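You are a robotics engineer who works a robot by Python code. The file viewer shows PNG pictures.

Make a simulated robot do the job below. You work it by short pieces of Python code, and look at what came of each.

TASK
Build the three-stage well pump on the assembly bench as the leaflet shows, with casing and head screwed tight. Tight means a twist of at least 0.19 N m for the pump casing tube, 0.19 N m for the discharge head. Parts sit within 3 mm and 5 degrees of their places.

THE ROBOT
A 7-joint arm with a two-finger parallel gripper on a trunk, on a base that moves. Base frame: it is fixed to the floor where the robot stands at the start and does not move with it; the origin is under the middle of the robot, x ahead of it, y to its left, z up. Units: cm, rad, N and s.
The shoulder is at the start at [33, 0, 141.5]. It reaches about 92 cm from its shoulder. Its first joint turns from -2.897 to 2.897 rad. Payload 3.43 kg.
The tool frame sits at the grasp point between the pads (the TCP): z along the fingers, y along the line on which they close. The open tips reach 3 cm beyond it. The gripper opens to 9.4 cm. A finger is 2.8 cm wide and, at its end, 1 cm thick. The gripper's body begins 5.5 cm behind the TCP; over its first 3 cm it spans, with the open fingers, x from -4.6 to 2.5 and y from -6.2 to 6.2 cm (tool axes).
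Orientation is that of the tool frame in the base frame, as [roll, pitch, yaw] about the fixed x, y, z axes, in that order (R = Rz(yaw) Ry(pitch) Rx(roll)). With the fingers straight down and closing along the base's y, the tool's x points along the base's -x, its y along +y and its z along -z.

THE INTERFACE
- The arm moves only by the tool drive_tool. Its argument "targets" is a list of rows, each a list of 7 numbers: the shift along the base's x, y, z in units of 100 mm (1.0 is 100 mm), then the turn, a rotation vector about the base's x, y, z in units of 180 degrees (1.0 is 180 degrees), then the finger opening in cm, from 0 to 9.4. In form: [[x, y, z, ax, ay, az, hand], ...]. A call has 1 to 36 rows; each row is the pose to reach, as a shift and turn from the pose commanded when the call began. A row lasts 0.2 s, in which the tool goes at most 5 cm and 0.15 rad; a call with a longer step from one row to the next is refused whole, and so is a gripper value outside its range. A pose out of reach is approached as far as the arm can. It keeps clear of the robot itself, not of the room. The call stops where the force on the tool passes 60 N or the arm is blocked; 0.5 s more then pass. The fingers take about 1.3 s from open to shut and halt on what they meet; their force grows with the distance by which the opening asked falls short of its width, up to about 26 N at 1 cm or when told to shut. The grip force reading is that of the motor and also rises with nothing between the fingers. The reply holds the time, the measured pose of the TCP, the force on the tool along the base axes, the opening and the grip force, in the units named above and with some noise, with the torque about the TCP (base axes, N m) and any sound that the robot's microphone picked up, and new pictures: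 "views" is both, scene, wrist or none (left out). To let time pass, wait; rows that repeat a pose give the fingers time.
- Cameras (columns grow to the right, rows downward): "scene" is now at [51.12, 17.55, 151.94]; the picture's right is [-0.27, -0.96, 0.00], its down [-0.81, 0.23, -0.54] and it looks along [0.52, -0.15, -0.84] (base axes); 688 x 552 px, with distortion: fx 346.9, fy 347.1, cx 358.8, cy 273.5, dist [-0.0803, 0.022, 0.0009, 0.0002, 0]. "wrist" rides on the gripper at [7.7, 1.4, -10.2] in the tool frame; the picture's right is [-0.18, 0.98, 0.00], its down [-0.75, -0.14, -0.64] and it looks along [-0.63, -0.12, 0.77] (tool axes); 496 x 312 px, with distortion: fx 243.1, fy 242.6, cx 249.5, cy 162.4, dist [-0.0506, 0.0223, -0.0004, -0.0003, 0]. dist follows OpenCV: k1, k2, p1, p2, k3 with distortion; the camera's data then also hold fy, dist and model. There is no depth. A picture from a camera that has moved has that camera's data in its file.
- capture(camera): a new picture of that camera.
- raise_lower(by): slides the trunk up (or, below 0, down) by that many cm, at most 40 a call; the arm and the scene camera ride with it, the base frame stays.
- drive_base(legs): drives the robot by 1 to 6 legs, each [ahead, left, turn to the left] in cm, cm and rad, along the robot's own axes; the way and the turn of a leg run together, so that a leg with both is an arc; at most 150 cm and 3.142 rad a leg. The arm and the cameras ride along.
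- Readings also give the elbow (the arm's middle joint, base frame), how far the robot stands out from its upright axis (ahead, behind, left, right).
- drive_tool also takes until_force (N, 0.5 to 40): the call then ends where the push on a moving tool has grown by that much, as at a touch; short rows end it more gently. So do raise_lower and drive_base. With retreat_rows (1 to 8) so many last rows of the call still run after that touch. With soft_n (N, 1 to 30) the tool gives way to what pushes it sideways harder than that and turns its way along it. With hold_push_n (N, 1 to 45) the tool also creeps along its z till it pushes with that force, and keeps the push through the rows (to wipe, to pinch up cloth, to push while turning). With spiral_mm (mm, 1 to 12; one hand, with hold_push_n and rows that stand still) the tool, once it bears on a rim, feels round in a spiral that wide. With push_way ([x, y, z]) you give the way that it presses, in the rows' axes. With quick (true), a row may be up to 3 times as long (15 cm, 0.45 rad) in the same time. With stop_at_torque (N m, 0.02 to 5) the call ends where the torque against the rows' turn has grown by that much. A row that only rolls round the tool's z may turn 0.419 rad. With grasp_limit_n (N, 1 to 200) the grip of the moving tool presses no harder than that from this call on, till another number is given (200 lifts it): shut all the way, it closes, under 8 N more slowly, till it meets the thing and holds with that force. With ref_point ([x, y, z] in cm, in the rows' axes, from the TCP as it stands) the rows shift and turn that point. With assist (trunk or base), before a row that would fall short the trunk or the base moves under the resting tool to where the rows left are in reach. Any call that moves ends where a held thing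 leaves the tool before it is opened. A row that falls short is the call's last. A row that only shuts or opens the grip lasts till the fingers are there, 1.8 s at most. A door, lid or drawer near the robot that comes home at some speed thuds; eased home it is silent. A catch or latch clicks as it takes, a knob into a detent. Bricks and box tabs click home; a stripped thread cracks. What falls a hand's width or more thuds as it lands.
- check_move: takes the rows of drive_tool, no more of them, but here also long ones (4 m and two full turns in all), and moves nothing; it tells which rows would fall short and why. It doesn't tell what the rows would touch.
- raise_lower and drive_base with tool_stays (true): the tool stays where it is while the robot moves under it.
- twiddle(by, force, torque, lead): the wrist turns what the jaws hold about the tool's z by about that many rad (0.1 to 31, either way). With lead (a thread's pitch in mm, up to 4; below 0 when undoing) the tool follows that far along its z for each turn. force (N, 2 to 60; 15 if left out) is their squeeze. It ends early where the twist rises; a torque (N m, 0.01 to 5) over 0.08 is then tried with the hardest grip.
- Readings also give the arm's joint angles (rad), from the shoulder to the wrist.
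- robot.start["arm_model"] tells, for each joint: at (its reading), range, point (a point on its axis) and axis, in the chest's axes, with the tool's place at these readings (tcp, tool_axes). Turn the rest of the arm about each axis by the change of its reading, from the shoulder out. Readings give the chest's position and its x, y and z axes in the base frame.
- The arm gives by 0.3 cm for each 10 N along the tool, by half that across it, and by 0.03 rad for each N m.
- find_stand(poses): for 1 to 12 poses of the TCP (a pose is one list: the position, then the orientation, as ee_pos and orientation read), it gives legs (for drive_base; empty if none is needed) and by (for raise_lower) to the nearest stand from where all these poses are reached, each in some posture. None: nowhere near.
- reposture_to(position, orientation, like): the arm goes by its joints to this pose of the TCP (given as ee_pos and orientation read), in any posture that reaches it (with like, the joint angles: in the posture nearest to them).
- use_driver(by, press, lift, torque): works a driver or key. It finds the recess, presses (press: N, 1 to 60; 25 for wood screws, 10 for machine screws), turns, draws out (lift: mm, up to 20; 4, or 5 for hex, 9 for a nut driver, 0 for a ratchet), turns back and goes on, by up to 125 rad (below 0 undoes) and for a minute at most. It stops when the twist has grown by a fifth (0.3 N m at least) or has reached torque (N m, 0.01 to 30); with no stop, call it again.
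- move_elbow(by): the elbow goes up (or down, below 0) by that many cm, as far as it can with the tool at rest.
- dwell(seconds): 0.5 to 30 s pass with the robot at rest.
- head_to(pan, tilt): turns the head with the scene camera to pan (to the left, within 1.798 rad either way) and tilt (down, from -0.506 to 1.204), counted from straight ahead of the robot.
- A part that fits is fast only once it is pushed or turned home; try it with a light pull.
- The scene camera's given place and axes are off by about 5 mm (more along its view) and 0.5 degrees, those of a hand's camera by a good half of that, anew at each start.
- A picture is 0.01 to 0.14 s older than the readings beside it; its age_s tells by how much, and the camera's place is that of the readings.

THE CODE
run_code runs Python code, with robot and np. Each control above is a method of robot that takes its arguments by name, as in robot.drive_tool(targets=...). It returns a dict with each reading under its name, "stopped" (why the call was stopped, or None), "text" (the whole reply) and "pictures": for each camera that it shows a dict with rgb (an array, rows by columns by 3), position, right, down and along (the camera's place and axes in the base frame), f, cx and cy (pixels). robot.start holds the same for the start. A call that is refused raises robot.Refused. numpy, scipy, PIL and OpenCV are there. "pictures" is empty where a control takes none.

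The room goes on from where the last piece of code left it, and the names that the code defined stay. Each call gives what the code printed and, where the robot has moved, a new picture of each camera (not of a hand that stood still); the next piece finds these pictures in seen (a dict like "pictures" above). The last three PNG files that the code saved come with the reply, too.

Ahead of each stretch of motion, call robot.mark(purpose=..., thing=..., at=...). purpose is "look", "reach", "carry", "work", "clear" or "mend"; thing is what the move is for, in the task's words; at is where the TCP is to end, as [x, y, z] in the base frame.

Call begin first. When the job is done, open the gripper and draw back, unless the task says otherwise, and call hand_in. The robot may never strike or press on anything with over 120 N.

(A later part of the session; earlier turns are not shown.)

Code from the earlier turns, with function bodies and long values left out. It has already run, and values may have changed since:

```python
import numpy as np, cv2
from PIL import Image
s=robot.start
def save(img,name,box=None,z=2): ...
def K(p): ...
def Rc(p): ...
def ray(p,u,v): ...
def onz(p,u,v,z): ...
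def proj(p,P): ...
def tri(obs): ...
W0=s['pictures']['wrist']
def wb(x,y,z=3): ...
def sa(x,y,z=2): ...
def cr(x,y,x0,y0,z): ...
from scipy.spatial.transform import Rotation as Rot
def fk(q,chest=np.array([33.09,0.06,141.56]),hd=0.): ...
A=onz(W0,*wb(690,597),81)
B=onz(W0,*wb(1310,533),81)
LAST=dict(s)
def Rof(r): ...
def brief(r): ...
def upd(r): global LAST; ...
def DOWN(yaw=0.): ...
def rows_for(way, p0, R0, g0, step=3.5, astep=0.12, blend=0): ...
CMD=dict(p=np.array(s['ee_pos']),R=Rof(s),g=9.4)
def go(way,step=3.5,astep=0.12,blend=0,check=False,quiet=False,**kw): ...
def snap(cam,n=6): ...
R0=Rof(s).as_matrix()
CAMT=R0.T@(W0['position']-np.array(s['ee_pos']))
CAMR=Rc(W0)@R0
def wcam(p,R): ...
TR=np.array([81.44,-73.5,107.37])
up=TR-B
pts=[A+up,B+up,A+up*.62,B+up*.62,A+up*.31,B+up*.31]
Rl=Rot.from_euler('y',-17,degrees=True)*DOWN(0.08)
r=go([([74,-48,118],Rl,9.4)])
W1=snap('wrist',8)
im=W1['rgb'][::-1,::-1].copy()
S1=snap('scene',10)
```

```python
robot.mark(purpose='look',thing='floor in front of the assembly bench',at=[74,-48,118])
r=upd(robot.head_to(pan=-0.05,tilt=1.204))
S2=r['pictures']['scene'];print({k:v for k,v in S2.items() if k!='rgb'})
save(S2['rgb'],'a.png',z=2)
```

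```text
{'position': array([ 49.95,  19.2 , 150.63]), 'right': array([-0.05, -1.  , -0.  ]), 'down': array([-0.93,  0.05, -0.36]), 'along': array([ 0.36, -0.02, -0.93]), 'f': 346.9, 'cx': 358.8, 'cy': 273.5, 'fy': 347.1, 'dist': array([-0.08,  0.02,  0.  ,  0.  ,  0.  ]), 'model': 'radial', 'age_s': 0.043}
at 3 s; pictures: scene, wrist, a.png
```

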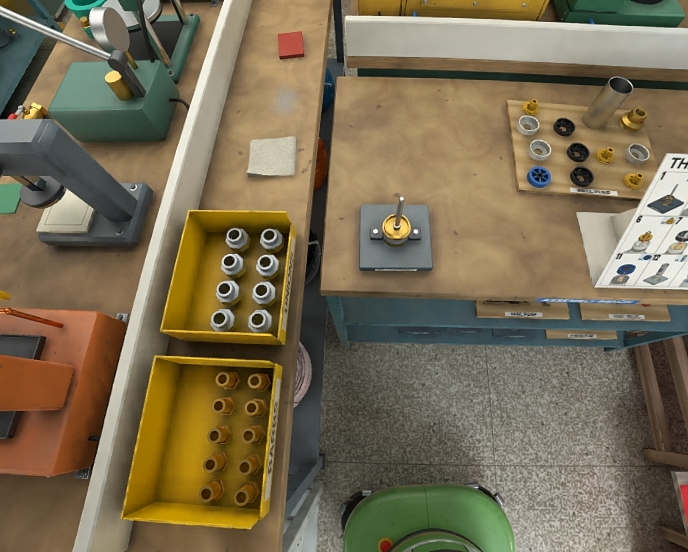

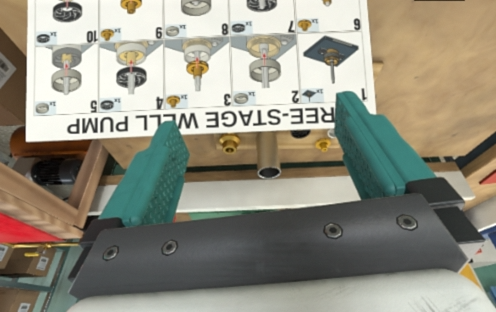

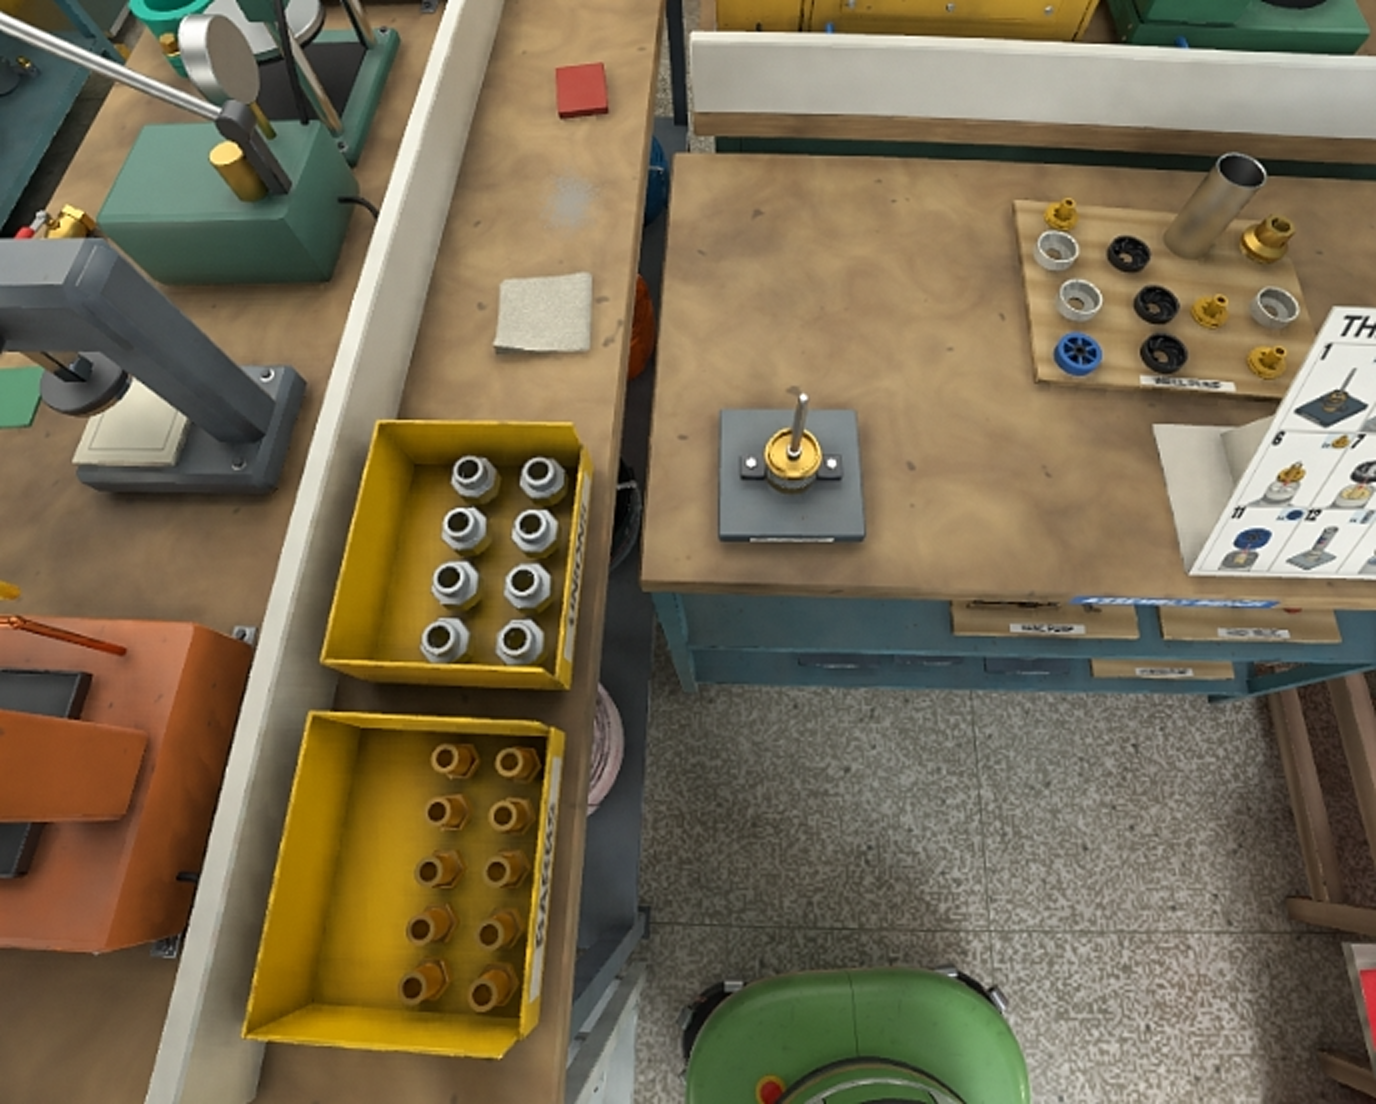

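```python
print('base front',onz(S2,430,485,25),onz(S2,430,485,35),'ladder',onz(S2,645,455,0),onz(S2,645,455,10))
M=Rof(LAST).as_matrix();print(M.T@(W1['position']-np.array(LAST['ee_pos'])),LAST['ee_pos'])
CAMT=np.array([7.7,1.4,-10.2])
def toolpose(p):
    M=Rot.from_matrix(Rc(p).T@CAMR);return np.array(p['position'])-M.apply(CAMT),M
print(toolpose(W0)[0],toolpose(W1)[0],toolpose(seen['wrist'])[0])
print(proj(wcam([75,7,107],DOWN(0)),[[84.5,9.5,96],[84.5,9.5,87],[84.5,12.5,87],[84.5,6.5,87]]))
CMD['p']=CMD['p']+(toolpose(W0)[0]-np.array(s['ee_pos']))
robot.mark(purpose='reach',thing='first stage bowl (hand to the front before driving)',at=[75,7,107])
c=go([([75,7,107],DOWN(0),9.4)],check=True)
if 'every row' in c['text']:
    r=go([([75,7,107],DOWN(0),9.4)],step=4)
    W2=snap('wrist',8)
    save(W2['rgb'][::-1,::-1].copy(),'a.png',(170,100,330,240),z=8)
```

```text
base front [24.62 -2.43 25.  ] [26.63 -0.71 35.  ] ladder [ 23.32 -96.17   0.  ] [ 25.09 -88.51  10.  ]
[  7.63   1.47 -10.21] [73.92, -48.21, 117.91]
[ 56.9  -33.32 111.35] [ 73.99 -48.15 117.96] [ 73.97 -48.11 117.92]
[[287.4  155.73]
 [279.58 115.95]
 [301.12 112.5 ]
 [258.4  119.38]]
18 every row is in reach
t 6.8 pos [75.0, 7.08, 106.88] ori [3.141, 0.005, 3.137] F [0.7, 0.7, -0.9] M [-0.03, 0.0, -0.03] open 9.4 gf 0.1 
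  q [-1.121, 1.302, 1.719, 1.791, -1.274, -1.489, -0.698] elbow [51.75, 30.38, 131.45] stopped None
at 7 s; pictures: scene, wrist, a.png
```

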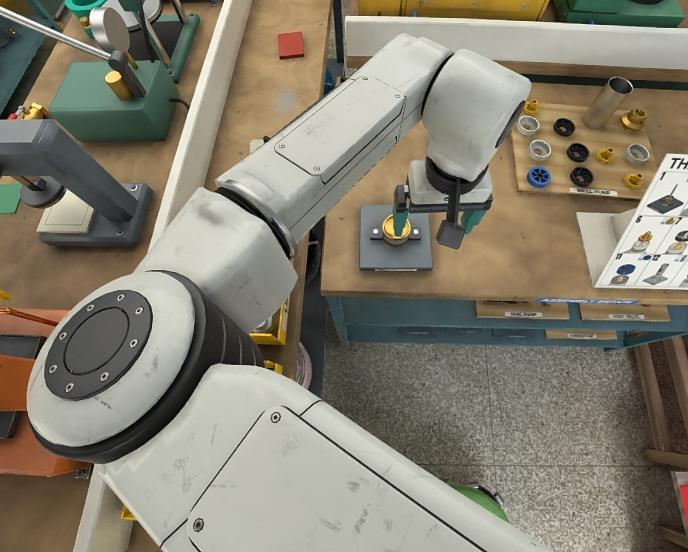

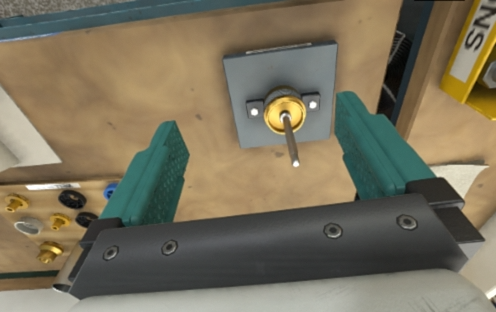

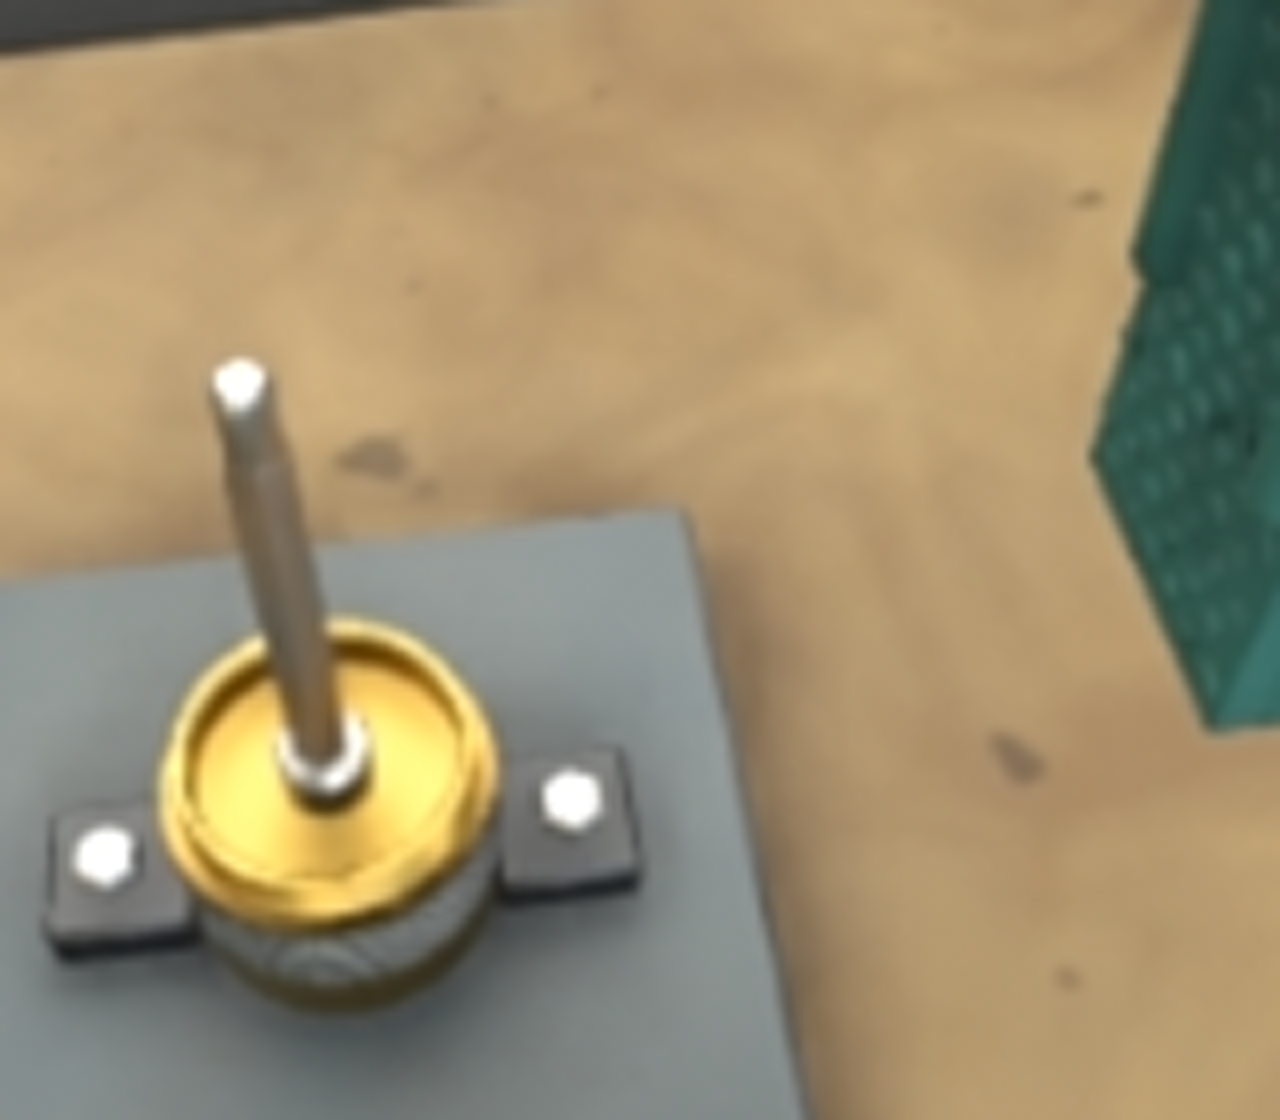

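```python
def wr(x,y,x0,y0,z):
    u,v=cr(x,y,x0,y0,z);return 495-u,311-v
print('tip',tri([(S1,*cr(406,122,300,260,8)),(W2,*wr(240,384,170,100,8))]))
print('collar',tri([(S1,*cr(417,322,300,260,8)),(W2,*wr(323,752,170,100,8))]))
print('boltR',tri([(S1,*cr(574,340,300,260,8)),(W2,*wr(572,798,170,100,8))]),tri([(W0,*wb(82,487)),(W2,*wr(572,798,170,100,8))]))
print('boltL',tri([(S1,*cr(263,401,300,260,8)),(W2,*wr(104,856,170,100,8))]))
bR=onz(W2,*wr(572,798,170,100,8),84.2);bL=onz(W2,*wr(104,856,170,100,8),84.2);c=(bR+bL)/2;print(bR,bL,c)
def atxy(p,u,v,c):
    o,d=ray(p,u,v);t=((np.array(c[:2])-o[:2])@d[:2])/(d[:2]@d[:2]);return o+t*d
print(atxy(W2,*wr(240,384,170,100,8),c),atxy(W2,*wr(323,752,170,100,8),c))
```

```text
tip (array([83.83, 10.  , 98.75]), [0.26, 0.26])
collar (array([82.82, 10.03, 91.23]), [0.15, 0.15])
boltR (array([81.01,  6.53, 91.81]), [0.12, 0.12]) (array([85.18,  5.94, 83.5 ]), [0.14, 0.14])
boltL (array([83.49, 13.99, 87.84]), [0.11, 0.11])
[84.95  5.95 84.2 ] [85.36 14.67 84.2 ] [85.16 10.31 84.2 ]
[85.16 10.32 96.96] [85.16 10.31 86.99]
at 7 s; pictures: none, as the robot has not moved
```

```python
robot.mark(purpose='reach',thing='first stage bowl',at=[111,-19,107])
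r=upd(robot.drive_base(legs=[[36,-26,0]]))
print(r['text'])
W3=snap('wrist',8);S3=snap('scene',8)
save(W3['rgb'][::-1,::-1].copy(),'a.png',z=3)
```

```text
time_s: 10.4
ee_pos: [111.12, -19.2, 106.96]
orientation: [3.139, 0.005, 3.136]
wrist_force: [0.2, -0.2, -0.2]
moment: [-0.01, 0.0, -0.01]
opening: 9.4
gripper_force: 0.0
joint angles: [-1.119, 1.304, 1.719, 1.791, -1.272, -1.489, -0.702]
elbow: [88.08, 4.14, 131.14]
trunk travel left (down, up): [-61.1, -0.1]
robot x, y, heading: [35.57, -26.01, -0.004]
stands out: [83.9, 45.0, 38.2, 34.4]
chest position: [69.06, -26.23, 141.51]
chest axes: [[1.0, -0.0027, 0.0], [0.0027, 1.0, -0.0002], [0.0, 0.0002, 1.0]]
head pan, tilt: [-0.051, 1.201]
at 10 s; pictures: scene, wrist, a.png
```

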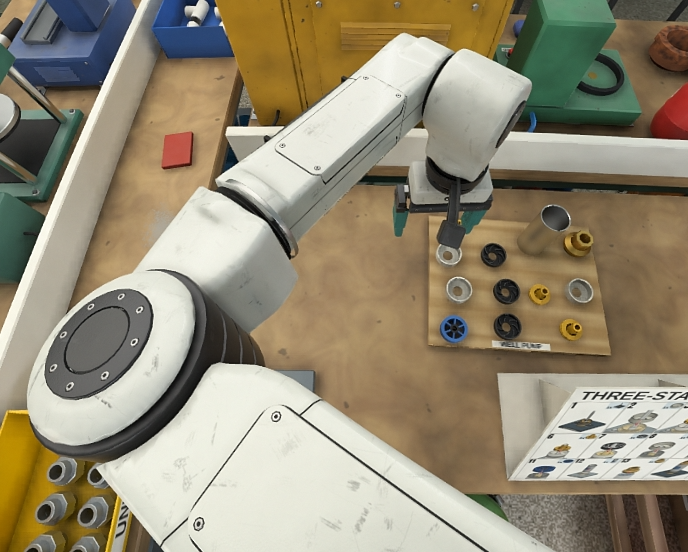

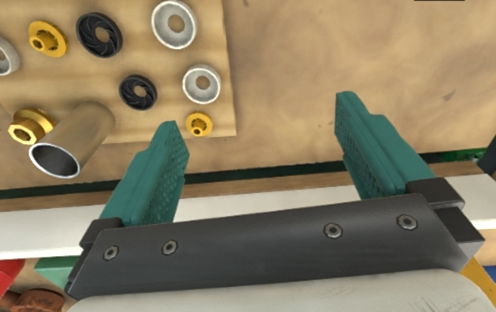

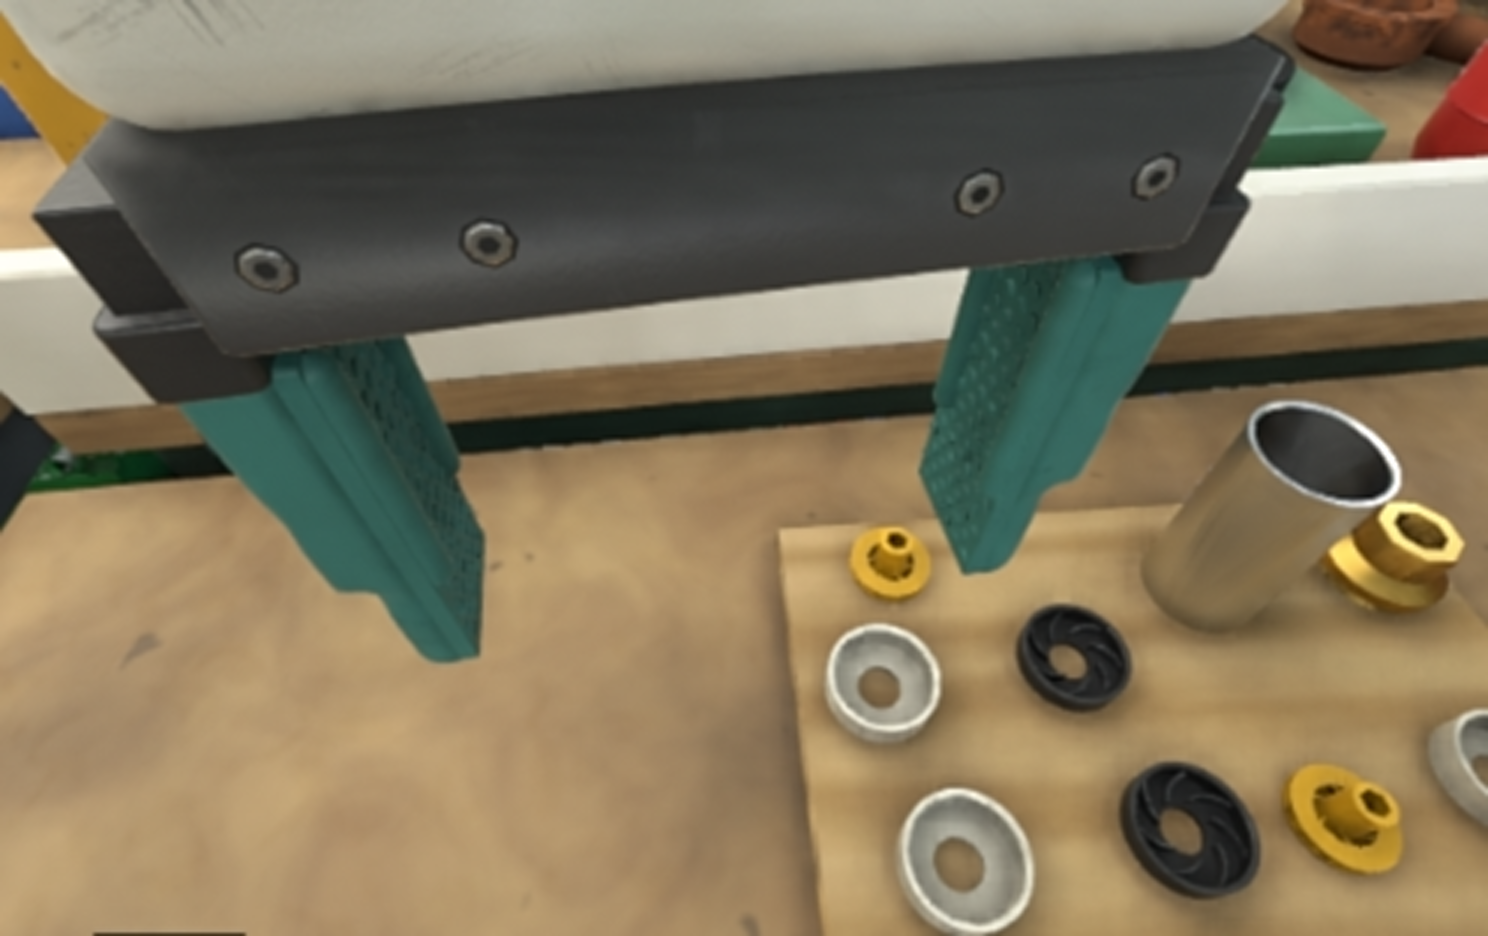

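```python
CMD['p'],CMD['R']=toolpose(W3)
TC=dict(W0);TC['position']=CAMT.copy();TC['right'],TC['down'],TC['along']=CAMR
def ony(p,u,v,y):
    o,d=ray(p,u,v); return o+d*(y-o[1])/d[1]
for n,(x,y,yy) in dict(Ln=(478,655,4.7),Lf=(484,537,4.7),Rn=(963,572,-4.7),Rf=(921,472,-4.7),Lk=(459,468,4.7),Rk=(934,398,-4.7)).items(): print(n,ony(TC,*wb(x,y),yy))
for x,y in((266,269),(488,244),(979,192),(1155,177)):
    o,d=ray(TC,*wb(x,y));print(o+d*(2.5-o[0])/d[0])
def grid(img,name,box,z,stepg=10,pts=None,curves=None):
    x0,y0,x1,y1=[int(v) for v in box];x0=max(x0,0);y0=max(y0,0)
    im=cv2.resize(img[y0:y1,x0:x1],None,fx=z,fy=z,interpolation=cv2.INTER_CUBIC).copy()
    f=lambda u,v:(int(round((u-x0+.5)*z-.5)),int(round((v-y0+.5)*z-.5)))
    for u in range((x0//stepg+1)*stepg,x1,stepg):
        a=f(u,y0);cv2.line(im,(a[0],0),(a[0],8),(255,0,0),1);cv2.putText(im,str(u),(a[0]-12,20),0,.4,(255,0,0),1)
    for v in range((y0//stepg+1)*stepg,y1,stepg):
        a=f(x0,v);cv2.line(im,(0,a[1]),(8,a[1]),(255,0,0),1);cv2.putText(im,str(v),(10,a[1]+4),0,.4,(255,0,0),1)
    if pts is not None:
        for u,v in pts: cv2.drawMarker(im,f(u,v),(255,0,255),cv2.MARKER_CROSS,9,1)
    if curves is not None:
        for c in curves:
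            for u,v in c: cv2.circle(im,f(u,v),1,(255,0,0),-1)
    Image.fromarray(im).save(name);return im
grid(W2['rgb'],'a.png',(130,100,220,190),10)
grid(W3['rgb'],'b.png',(310,80,400,170),10)
grid(S3['rgb'],'c.png',(420,195,620,365),6)
```

```text
Ln [2.02 4.7  1.14]
Lf [-0.38  4.7   1.22]
Rn [ 0.92 -4.7   3.27]
Rf [-1.75 -4.7   3.2 ]
Lk [-0.72  4.7  -0.43]
Rk [-2.12 -4.7   1.08]
[ 2.5   4.15 -6.83]
[ 2.5   2.45 -6.83]
[ 2.5  -1.68 -6.83]
[ 2.5  -3.38 -6.81]
at 10 s; pictures: a.png, b.png, c.png
```

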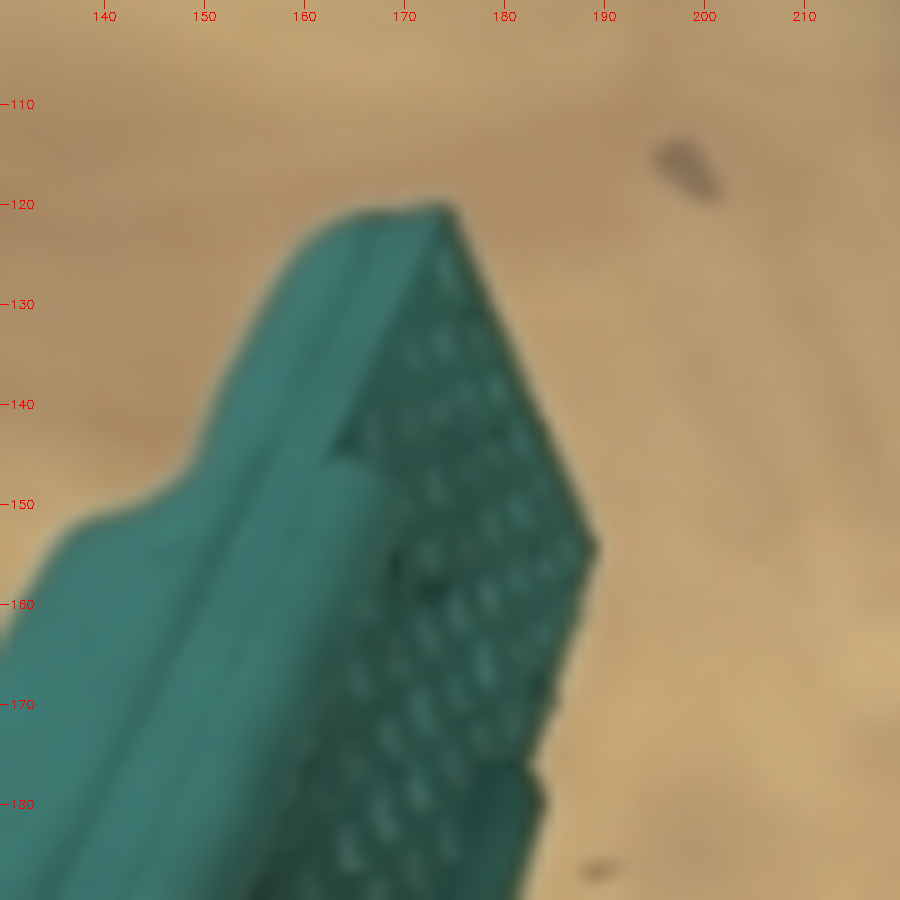

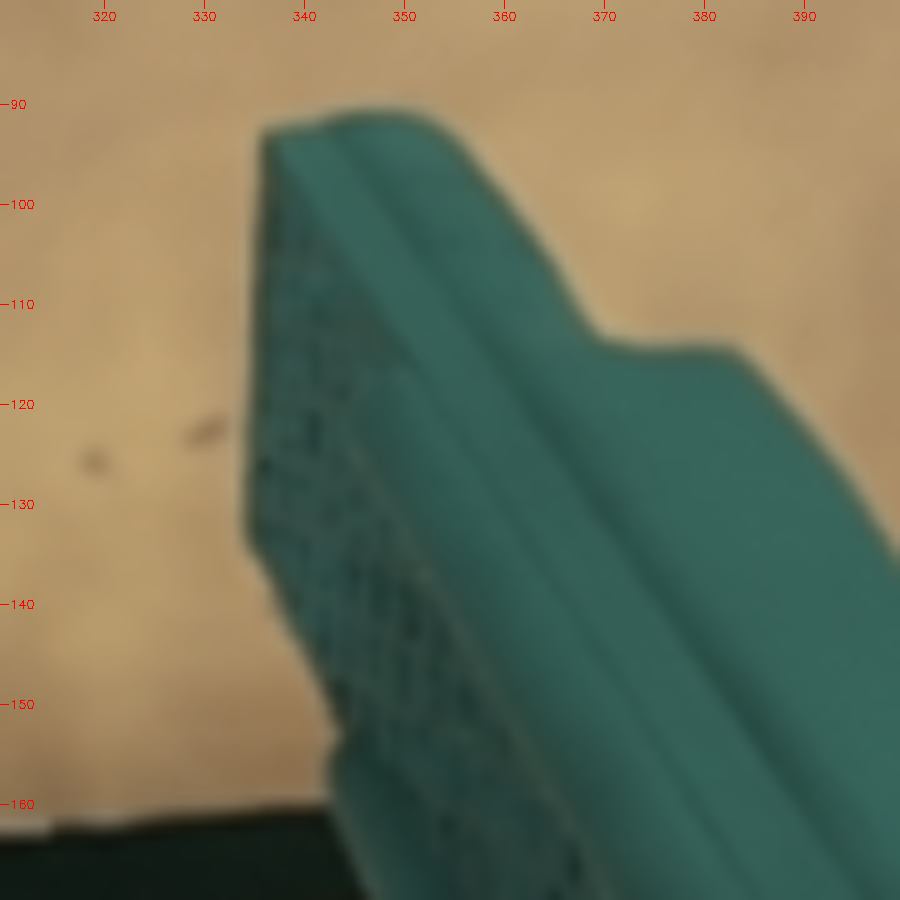

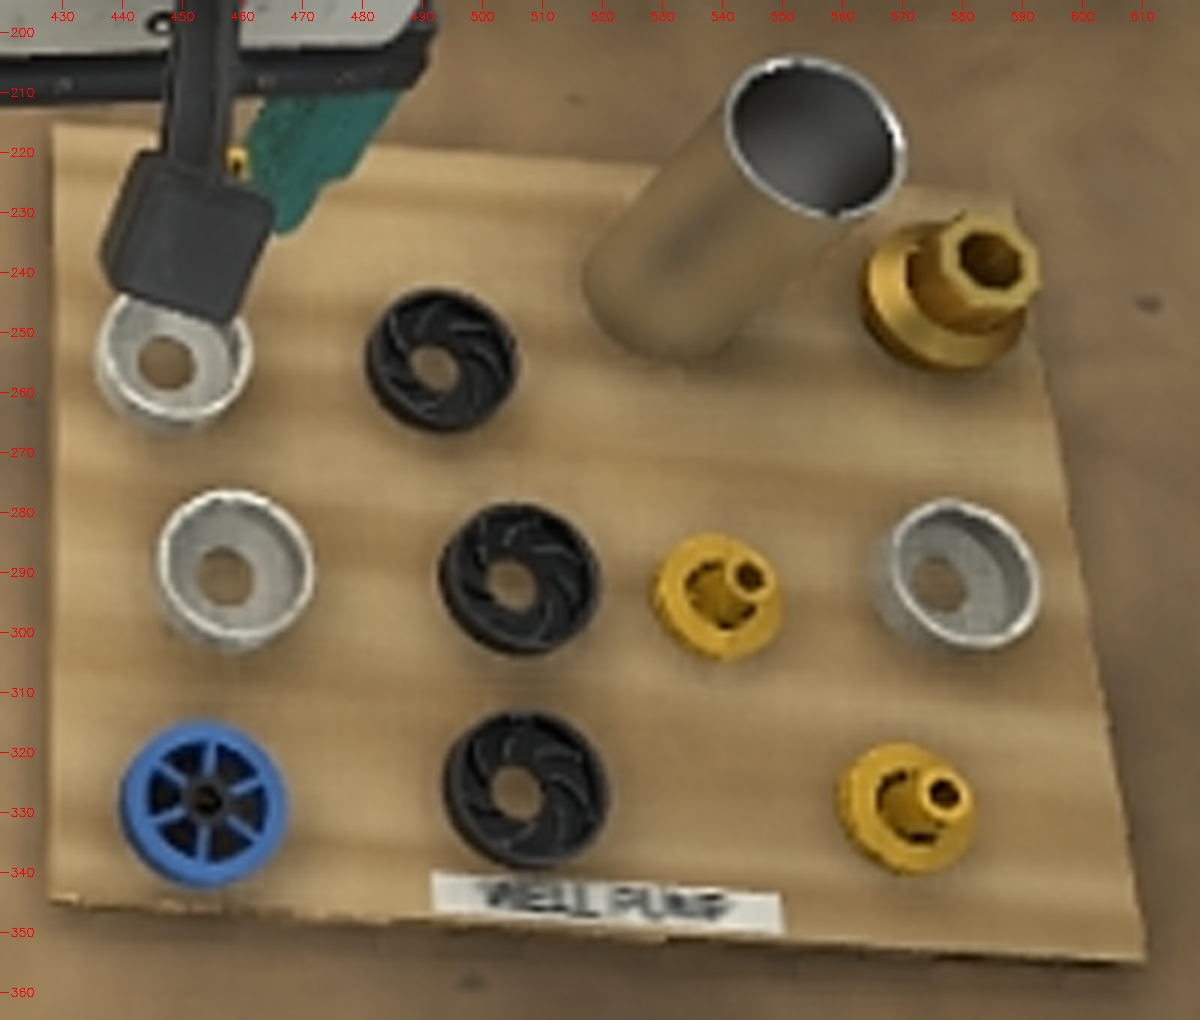

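```python
from scipy.optimize import least_squares
from scipy.ndimage import map_coordinates, gaussian_filter1d
CAL=dict(t=np.array([0,-0.39,0.]),r=np.zeros(3))
def fix(p,cal=None):
    cal=cal or CAL
    if p['rgb'].shape[0]!=312: return p
    tp,M=toolpose(p);o=dict(p);o['position']=tp+M.apply(CAMT+cal['t'])
    X=(M*Rot.from_rotvec(cal['r'])).apply(CAMR);o['right'],o['down'],o['along']=X;return o
def circ(c,r,a=None,n=72):
    a=np.linspace(0,2*np.pi,n,endpoint=False) if a is None else np.asarray(a)
    return np.c_[c[0]+r*np.cos(a),c[1]+r*np.sin(a),np.full(len(a),c[2])]
def chan(p,kind):
    x=p['rgb'].astype(float)
    if kind=='gray': return x.mean(2)
    if kind=='blue': return x[...,2]
    if kind=='rb': return x[...,0]-x[...,2]
    if kind=='sat': return 255*(x[...,0]-x[...,2])/(x.sum(2)/3+10)
def edges(p,c,r,a,kind='gray',sign=0,w=3,thr=3):
    # sign: +1 brighter outward, -1 darker outward
    q=fix(p);im=chan(p,kind) if isinstance(kind,str) else kind
    a=np.asarray(a);uv=proj(q,circ(c,r,a));tn=proj(q,circ(c,r,a+.01))-uv;out=proj(q,circ(c,r*1.05,a))-uv
    n=np.c_[tn[:,1],-tn[:,0]];n/=np.linalg.norm(n,axis=1)[:,None];n*=np.sign((n*out).sum(1))[:,None]
    ts=np.arange(-w-1,w+1.01,.1);res=[]
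    for u,nn in zip(uv,n):
        xy=u+ts[:,None]*nn
        if xy.min()<1 or xy[:,0].max()>im.shape[1]-2 or xy[:,1].max()>im.shape[0]-2: continue
        g=gaussian_filter1d(map_coordinates(im,[xy[:,1],xy[:,0]],order=1),5,order=1,mode='nearest')*10
        g=np.abs(g) if sign==0 else g*sign
        i=10+np.argmax(g[10:-10])
        if g[i]>thr and 10<i<len(ts)-11: res.append(xy[i])
    return np.array(res).reshape(-1,2)
def rays(q,uv):
    n=cv2.undistortPointsIter(np.array(uv,float).reshape(-1,1,2),K(q),np.array(q['dist'],float),None,None,(3,50,1e-10))[:,0]
    return np.array(q['position']),np.c_[n,np.ones(len(n))]@Rc(q)
def onzs(q,uv,z):
    o,d=rays(q,uv);return o+d*((z-o[2])/d[:,2])[:,None]
def fitc(views,c,r,free='xyr',it=3,w=4,show=None):
    # views: (pic, angles(deg ranges), kind, sign)
    x=np.array([*c,r],float);idx=['xyzr'.index(k) for k in free]
    for k in range(it):
        E=[edges(p,x[:3],x[3],np.radians(np.concatenate([np.arange(a,b,4) for a,b in ang])),kind,sg,w=w if k==0 else min(w,2.)) for p,ang,kind,sg in views]
        Q=[fix(v[0]) for v in views]
        def f(v):
            y=x.copy();y[idx]=v
            return np.concatenate([np.linalg.norm(onzs(q,e,y[2])[:,:2]-y[:2],axis=1)-y[3] for q,e in zip(Q,E) if len(e)])
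        so=least_squares(f,x[idx],loss='cauchy',f_scale=.04);x[idx]=so.x
    if show:
        ims=[]
        for q,e in zip(Q,E):
            uv=proj(q,circ(x[:3],x[3]));m=uv.mean(0);h=int(np.abs(uv-m).max()*1.5+4)
            im=grid(q['rgb'],'/tmp/t.jpg',(m[0]-h,m[1]-h,m[0]+h,m[1]+h),600/(2*h),curves=[uv],pts=e[::3]);pad=np.zeros((620,620,3),np.uint8);pad[:im.shape[0],:im.shape[1]]=im[:620,:620];ims.append(pad)
        Image.fromarray(np.hstack(ims)).save(show)
    return x,round(float(np.median(np.abs(so.fun))),3),[len(e) for e in E]
q=fix(W3)
print('b2',tri([(S3,459,289),(q,*wb(967,858))]),'hole',tri([(S3,457,291),(q,*wb(959,864))]))
print('imp2',tri([(S3,544,290.7),(q,*wb(1375,803))]))
print('tube',tri([(S3,555.7,217.3),(q,*wb(1322,453))]))
print('head',tri([(S3,584.7,238.5),(q,*wb(1421,531))]))
ALL=[(0,360)]
c0=onz(q,*wb(967,858),83.6)
print(fitc([(W3,[(-130,120)],'blue',-1)],c0,2.4,show='a.png'))
```

```text
b2 (array([107.72, -28.86,  83.04]), [0.22, 0.22]) hole (array([107.73, -28.8 ,  81.74]), [0.2, 0.2])
imp2 (array([106.23, -46.98,  83.26]), [0.05, 0.05])
tube (array([118.92, -48.41,  91.76]), [0.07, 0.07])
head (array([117.67, -59.18,  83.96]), [0.09, 0.09])
(array([107.73, -28.47,  83.6 ,   2.68]), 0.01, [63])
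at 10 s; pictures: a.png
```

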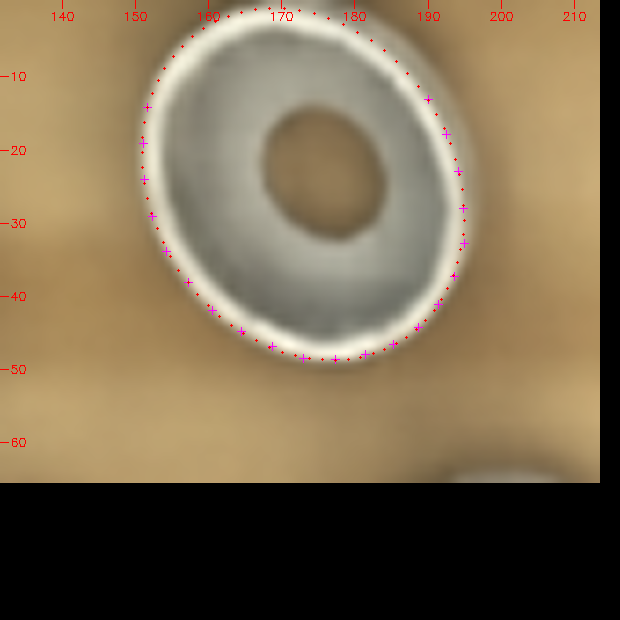

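```python
robot.mark(purpose='reach',thing='first stage bowl',at=[107.7,-28.5,85.5])
r=go([([107.7,-28.5,94],DOWN(0),7.0),([107.7,-28.5,90.5],DOWN(0),7.0)],blend=.7)
W4=snap('wrist',8);S4=snap('scene',4);print(toolpose(W4)[0],(toolpose(W4)[1]*DOWN(0).inv()).as_rotvec()*1000)
grid(W4['rgb'],'a.png',(0,0,496,220),3,20)
```

```text
t 12.4 pos [107.71, -28.65, 90.38] ori [3.139, -0.001, 3.136] F [-0.4, 0.5, 0.4] M [-0.03, -0.03, 0.0] open 6.88 gf 0.1 
  q [-0.96, 1.03, 1.922, 1.642, -0.984, -1.314, -0.857] elbow [89.72, -2.77, 121.29] stopped None
[107.67 -28.65  90.35] [ 1.25  0.15 -5.42]
at 12 s; pictures: scene, wrist, a.png
```

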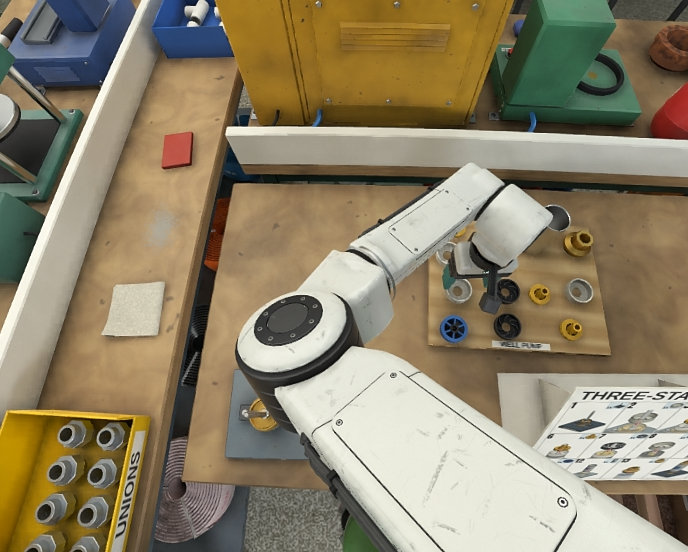

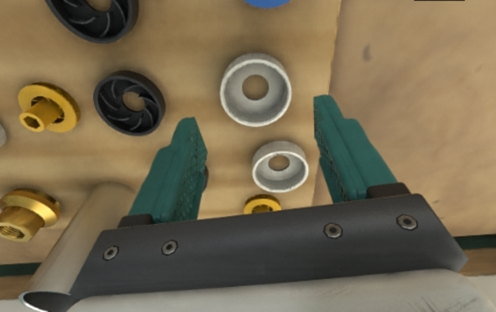

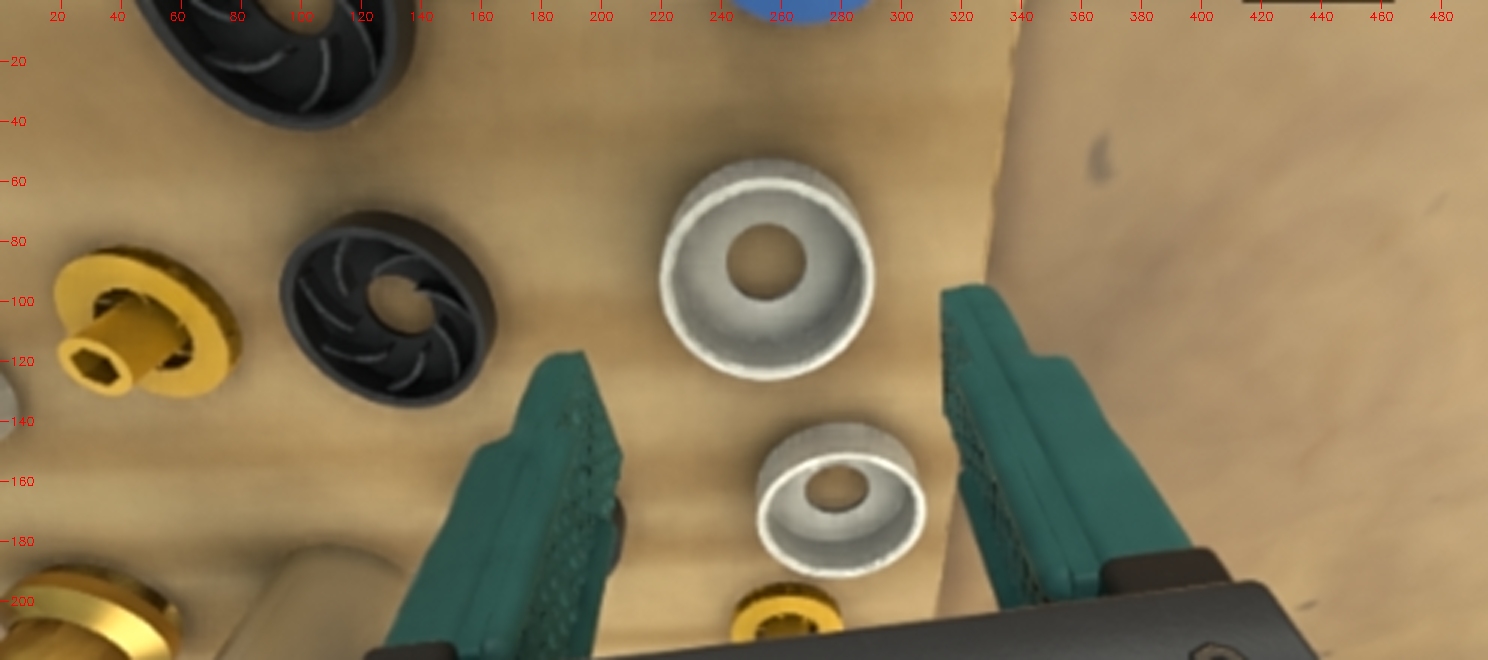

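```python
print('b2',fitc([(W3,[(-130,120)],'blue',-1),(W4,[(-180,180)],'blue',-1)],[107.73,-28.47,83.6],2.68,'xyzr',w=6,it=4,show='a.png'))
q=fix(W3)
print('b1',fitc([(W3,[(-130,120)],'blue',-1),(W4,[(-180,180)],'blue',-1)],onz(q,*wb(883,678),83.8),2.68,'xyzr',w=6,it=4))
print('b2 hole',fitc([(W3,[(-180,180)],'blue',1),(W4,[(-180,180)],'blue',1)],[107.73,-28.47,82.4],1.1,'xyzr',w=5,it=4))
print('d2',fitc([(W3,[(-150,20)],'gray',1),(W4,[(-140,30)],'gray',1)],onz(q,*wb(1194,829),83.2),2.68,'xyzr',w=6,it=4,show='b.png'))
print('imp2 top',tri([(q,*wb(1375,803)),(fix(W4),31.7,121.5)]))
im1=grid(W4['rgb'],'/tmp/t.jpg',(160,105,220,185),10);im2=grid(W4['rgb'],'/tmp/t.jpg',(300,85,360,165),10)
Image.fromarray(np.hstack([im1,im2])).save('c.png')
```

```text
b2 (array([107.81, -28.63,  83.1 ,   2.72]), 0.01, [63, 90])
b1 (array([116.11, -27.65,  83.12,   2.72]), 0.013, [62, 90])
b2 hole (array([107.78, -28.62,  81.63,   1.09]), 0.009, [90, 90])
d2 (array([107.  , -38.9 ,  82.89,   2.63]), 0.024, [42, 43])
imp2 top (array([106.11, -46.35,  83.97]), [0.03, 0.03])
at 12 s; pictures: a.png, b.png, c.png
```

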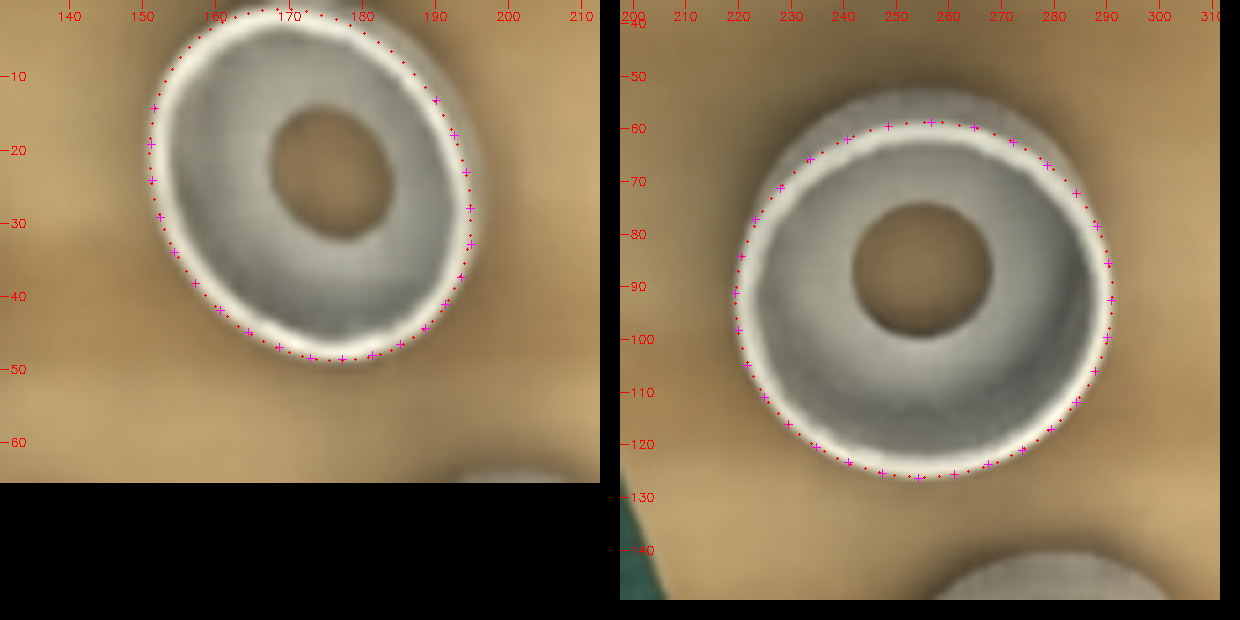

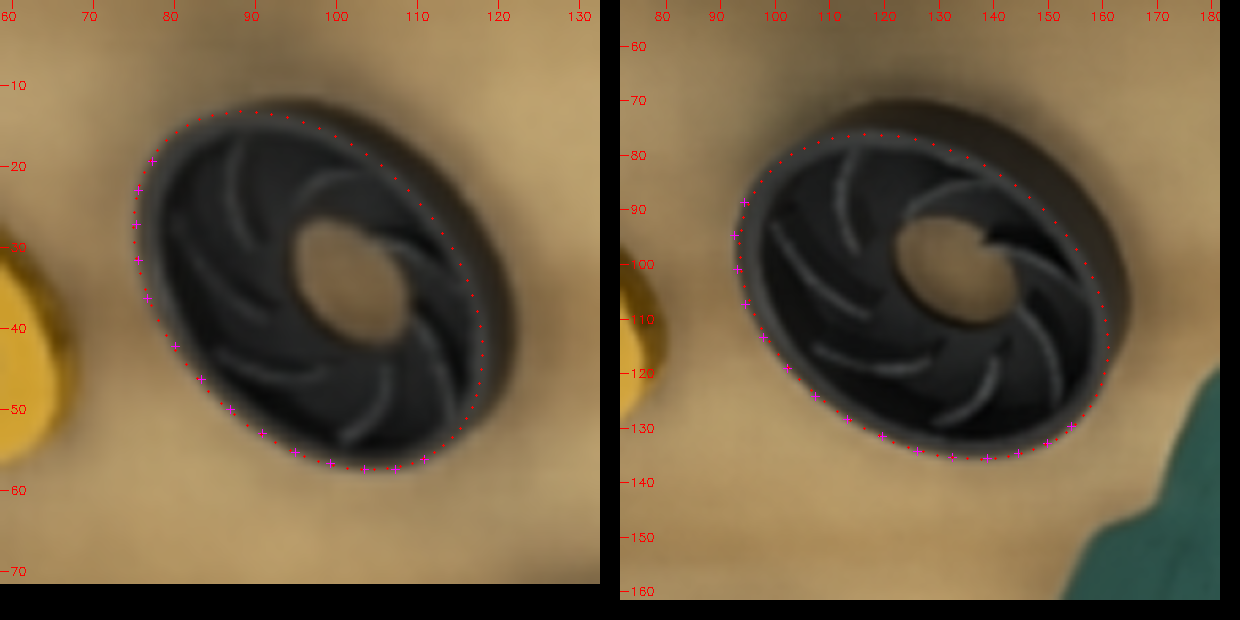

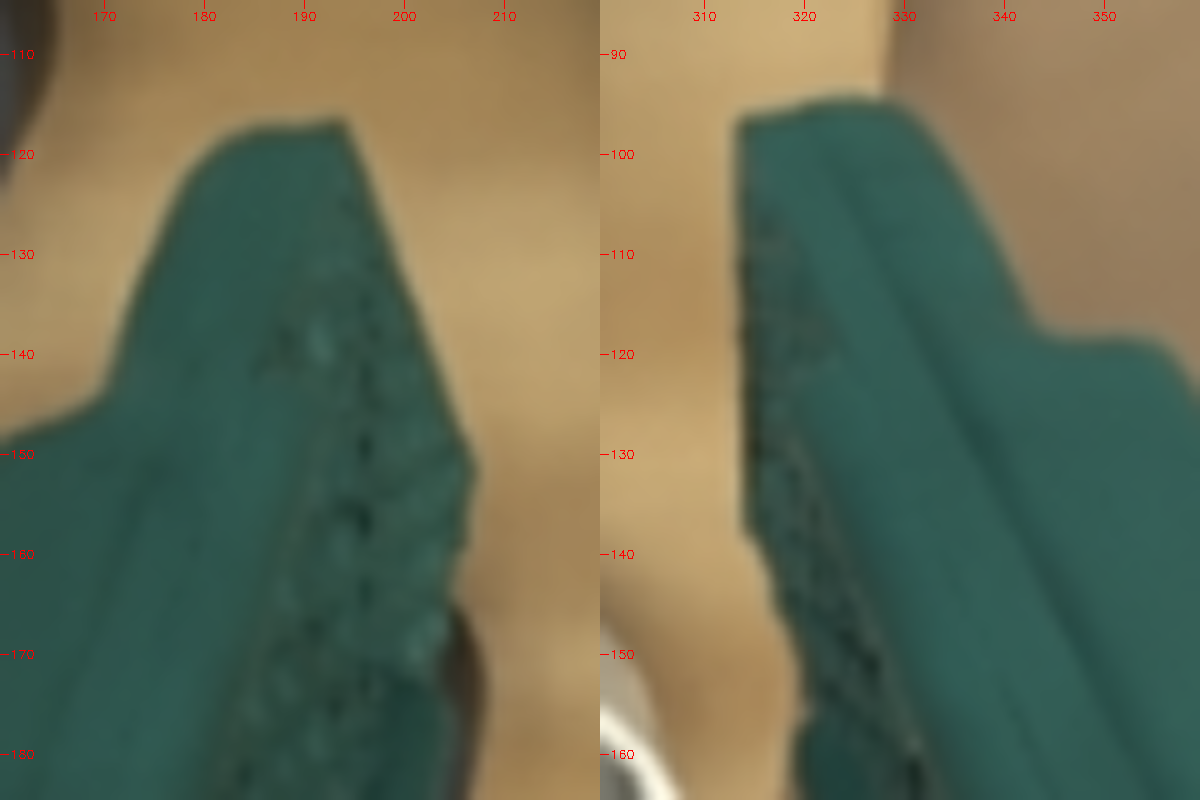

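```python
obs=[(9.4,1,-1,174.5,119.7),(9.4,-1,-1,189.2,154.3),(9.4,1,1,335.7,92.5),(9.4,-1,1,334.0,132.5),(6.88,1,-1,194.0,116.2),(6.88,-1,-1,207.3,151.7),(6.88,1,1,313.0,96.3)]
def f(v):
    x0,y0,zt,xw,e=v
    return np.concatenate([proj(TC,[x0+sx*xw,y0+sy*(g/2+e),zt])[0]-[u,w] for g,sx,sy,u,w in obs])
so=least_squares(f,[0,0,3,1.4,0]);print(so.x.round(3).tolist(),so.fun)
print('b2 bottom',fitc([(W4,[(150,210)],'blue',-1)],[107.8,-28.63,81.2],2.69,'z',w=2,it=3,show='a.png'))
print('d2 bottom',fitc([(W4,[(90,170)],'gray',1),(W3,[(80,150)],'gray',1)],[107.0,-38.9,81.2],2.65,'z',w=3,it=3,show='b.png'))
grid(W4['rgb'],'c.png',(5,70,95,145),12)
```

```text
[-0.086, 0.358, 2.707, 1.354, 0.077] [-0.17  0.07  0.13  0.06 -0.11 -0.01  0.05 -0.02  0.12  0.1  -0.05 -0.08  0.05 -0.12]
b2 bottom (array([107.8 , -28.63,  81.48,   2.69]), 0.008, [15])
d2 bottom (array([107.  , -38.9 ,  81.63,   2.65]), 0.012, [20, 18])
at 12 s; pictures: a.png, b.png, c.png
```

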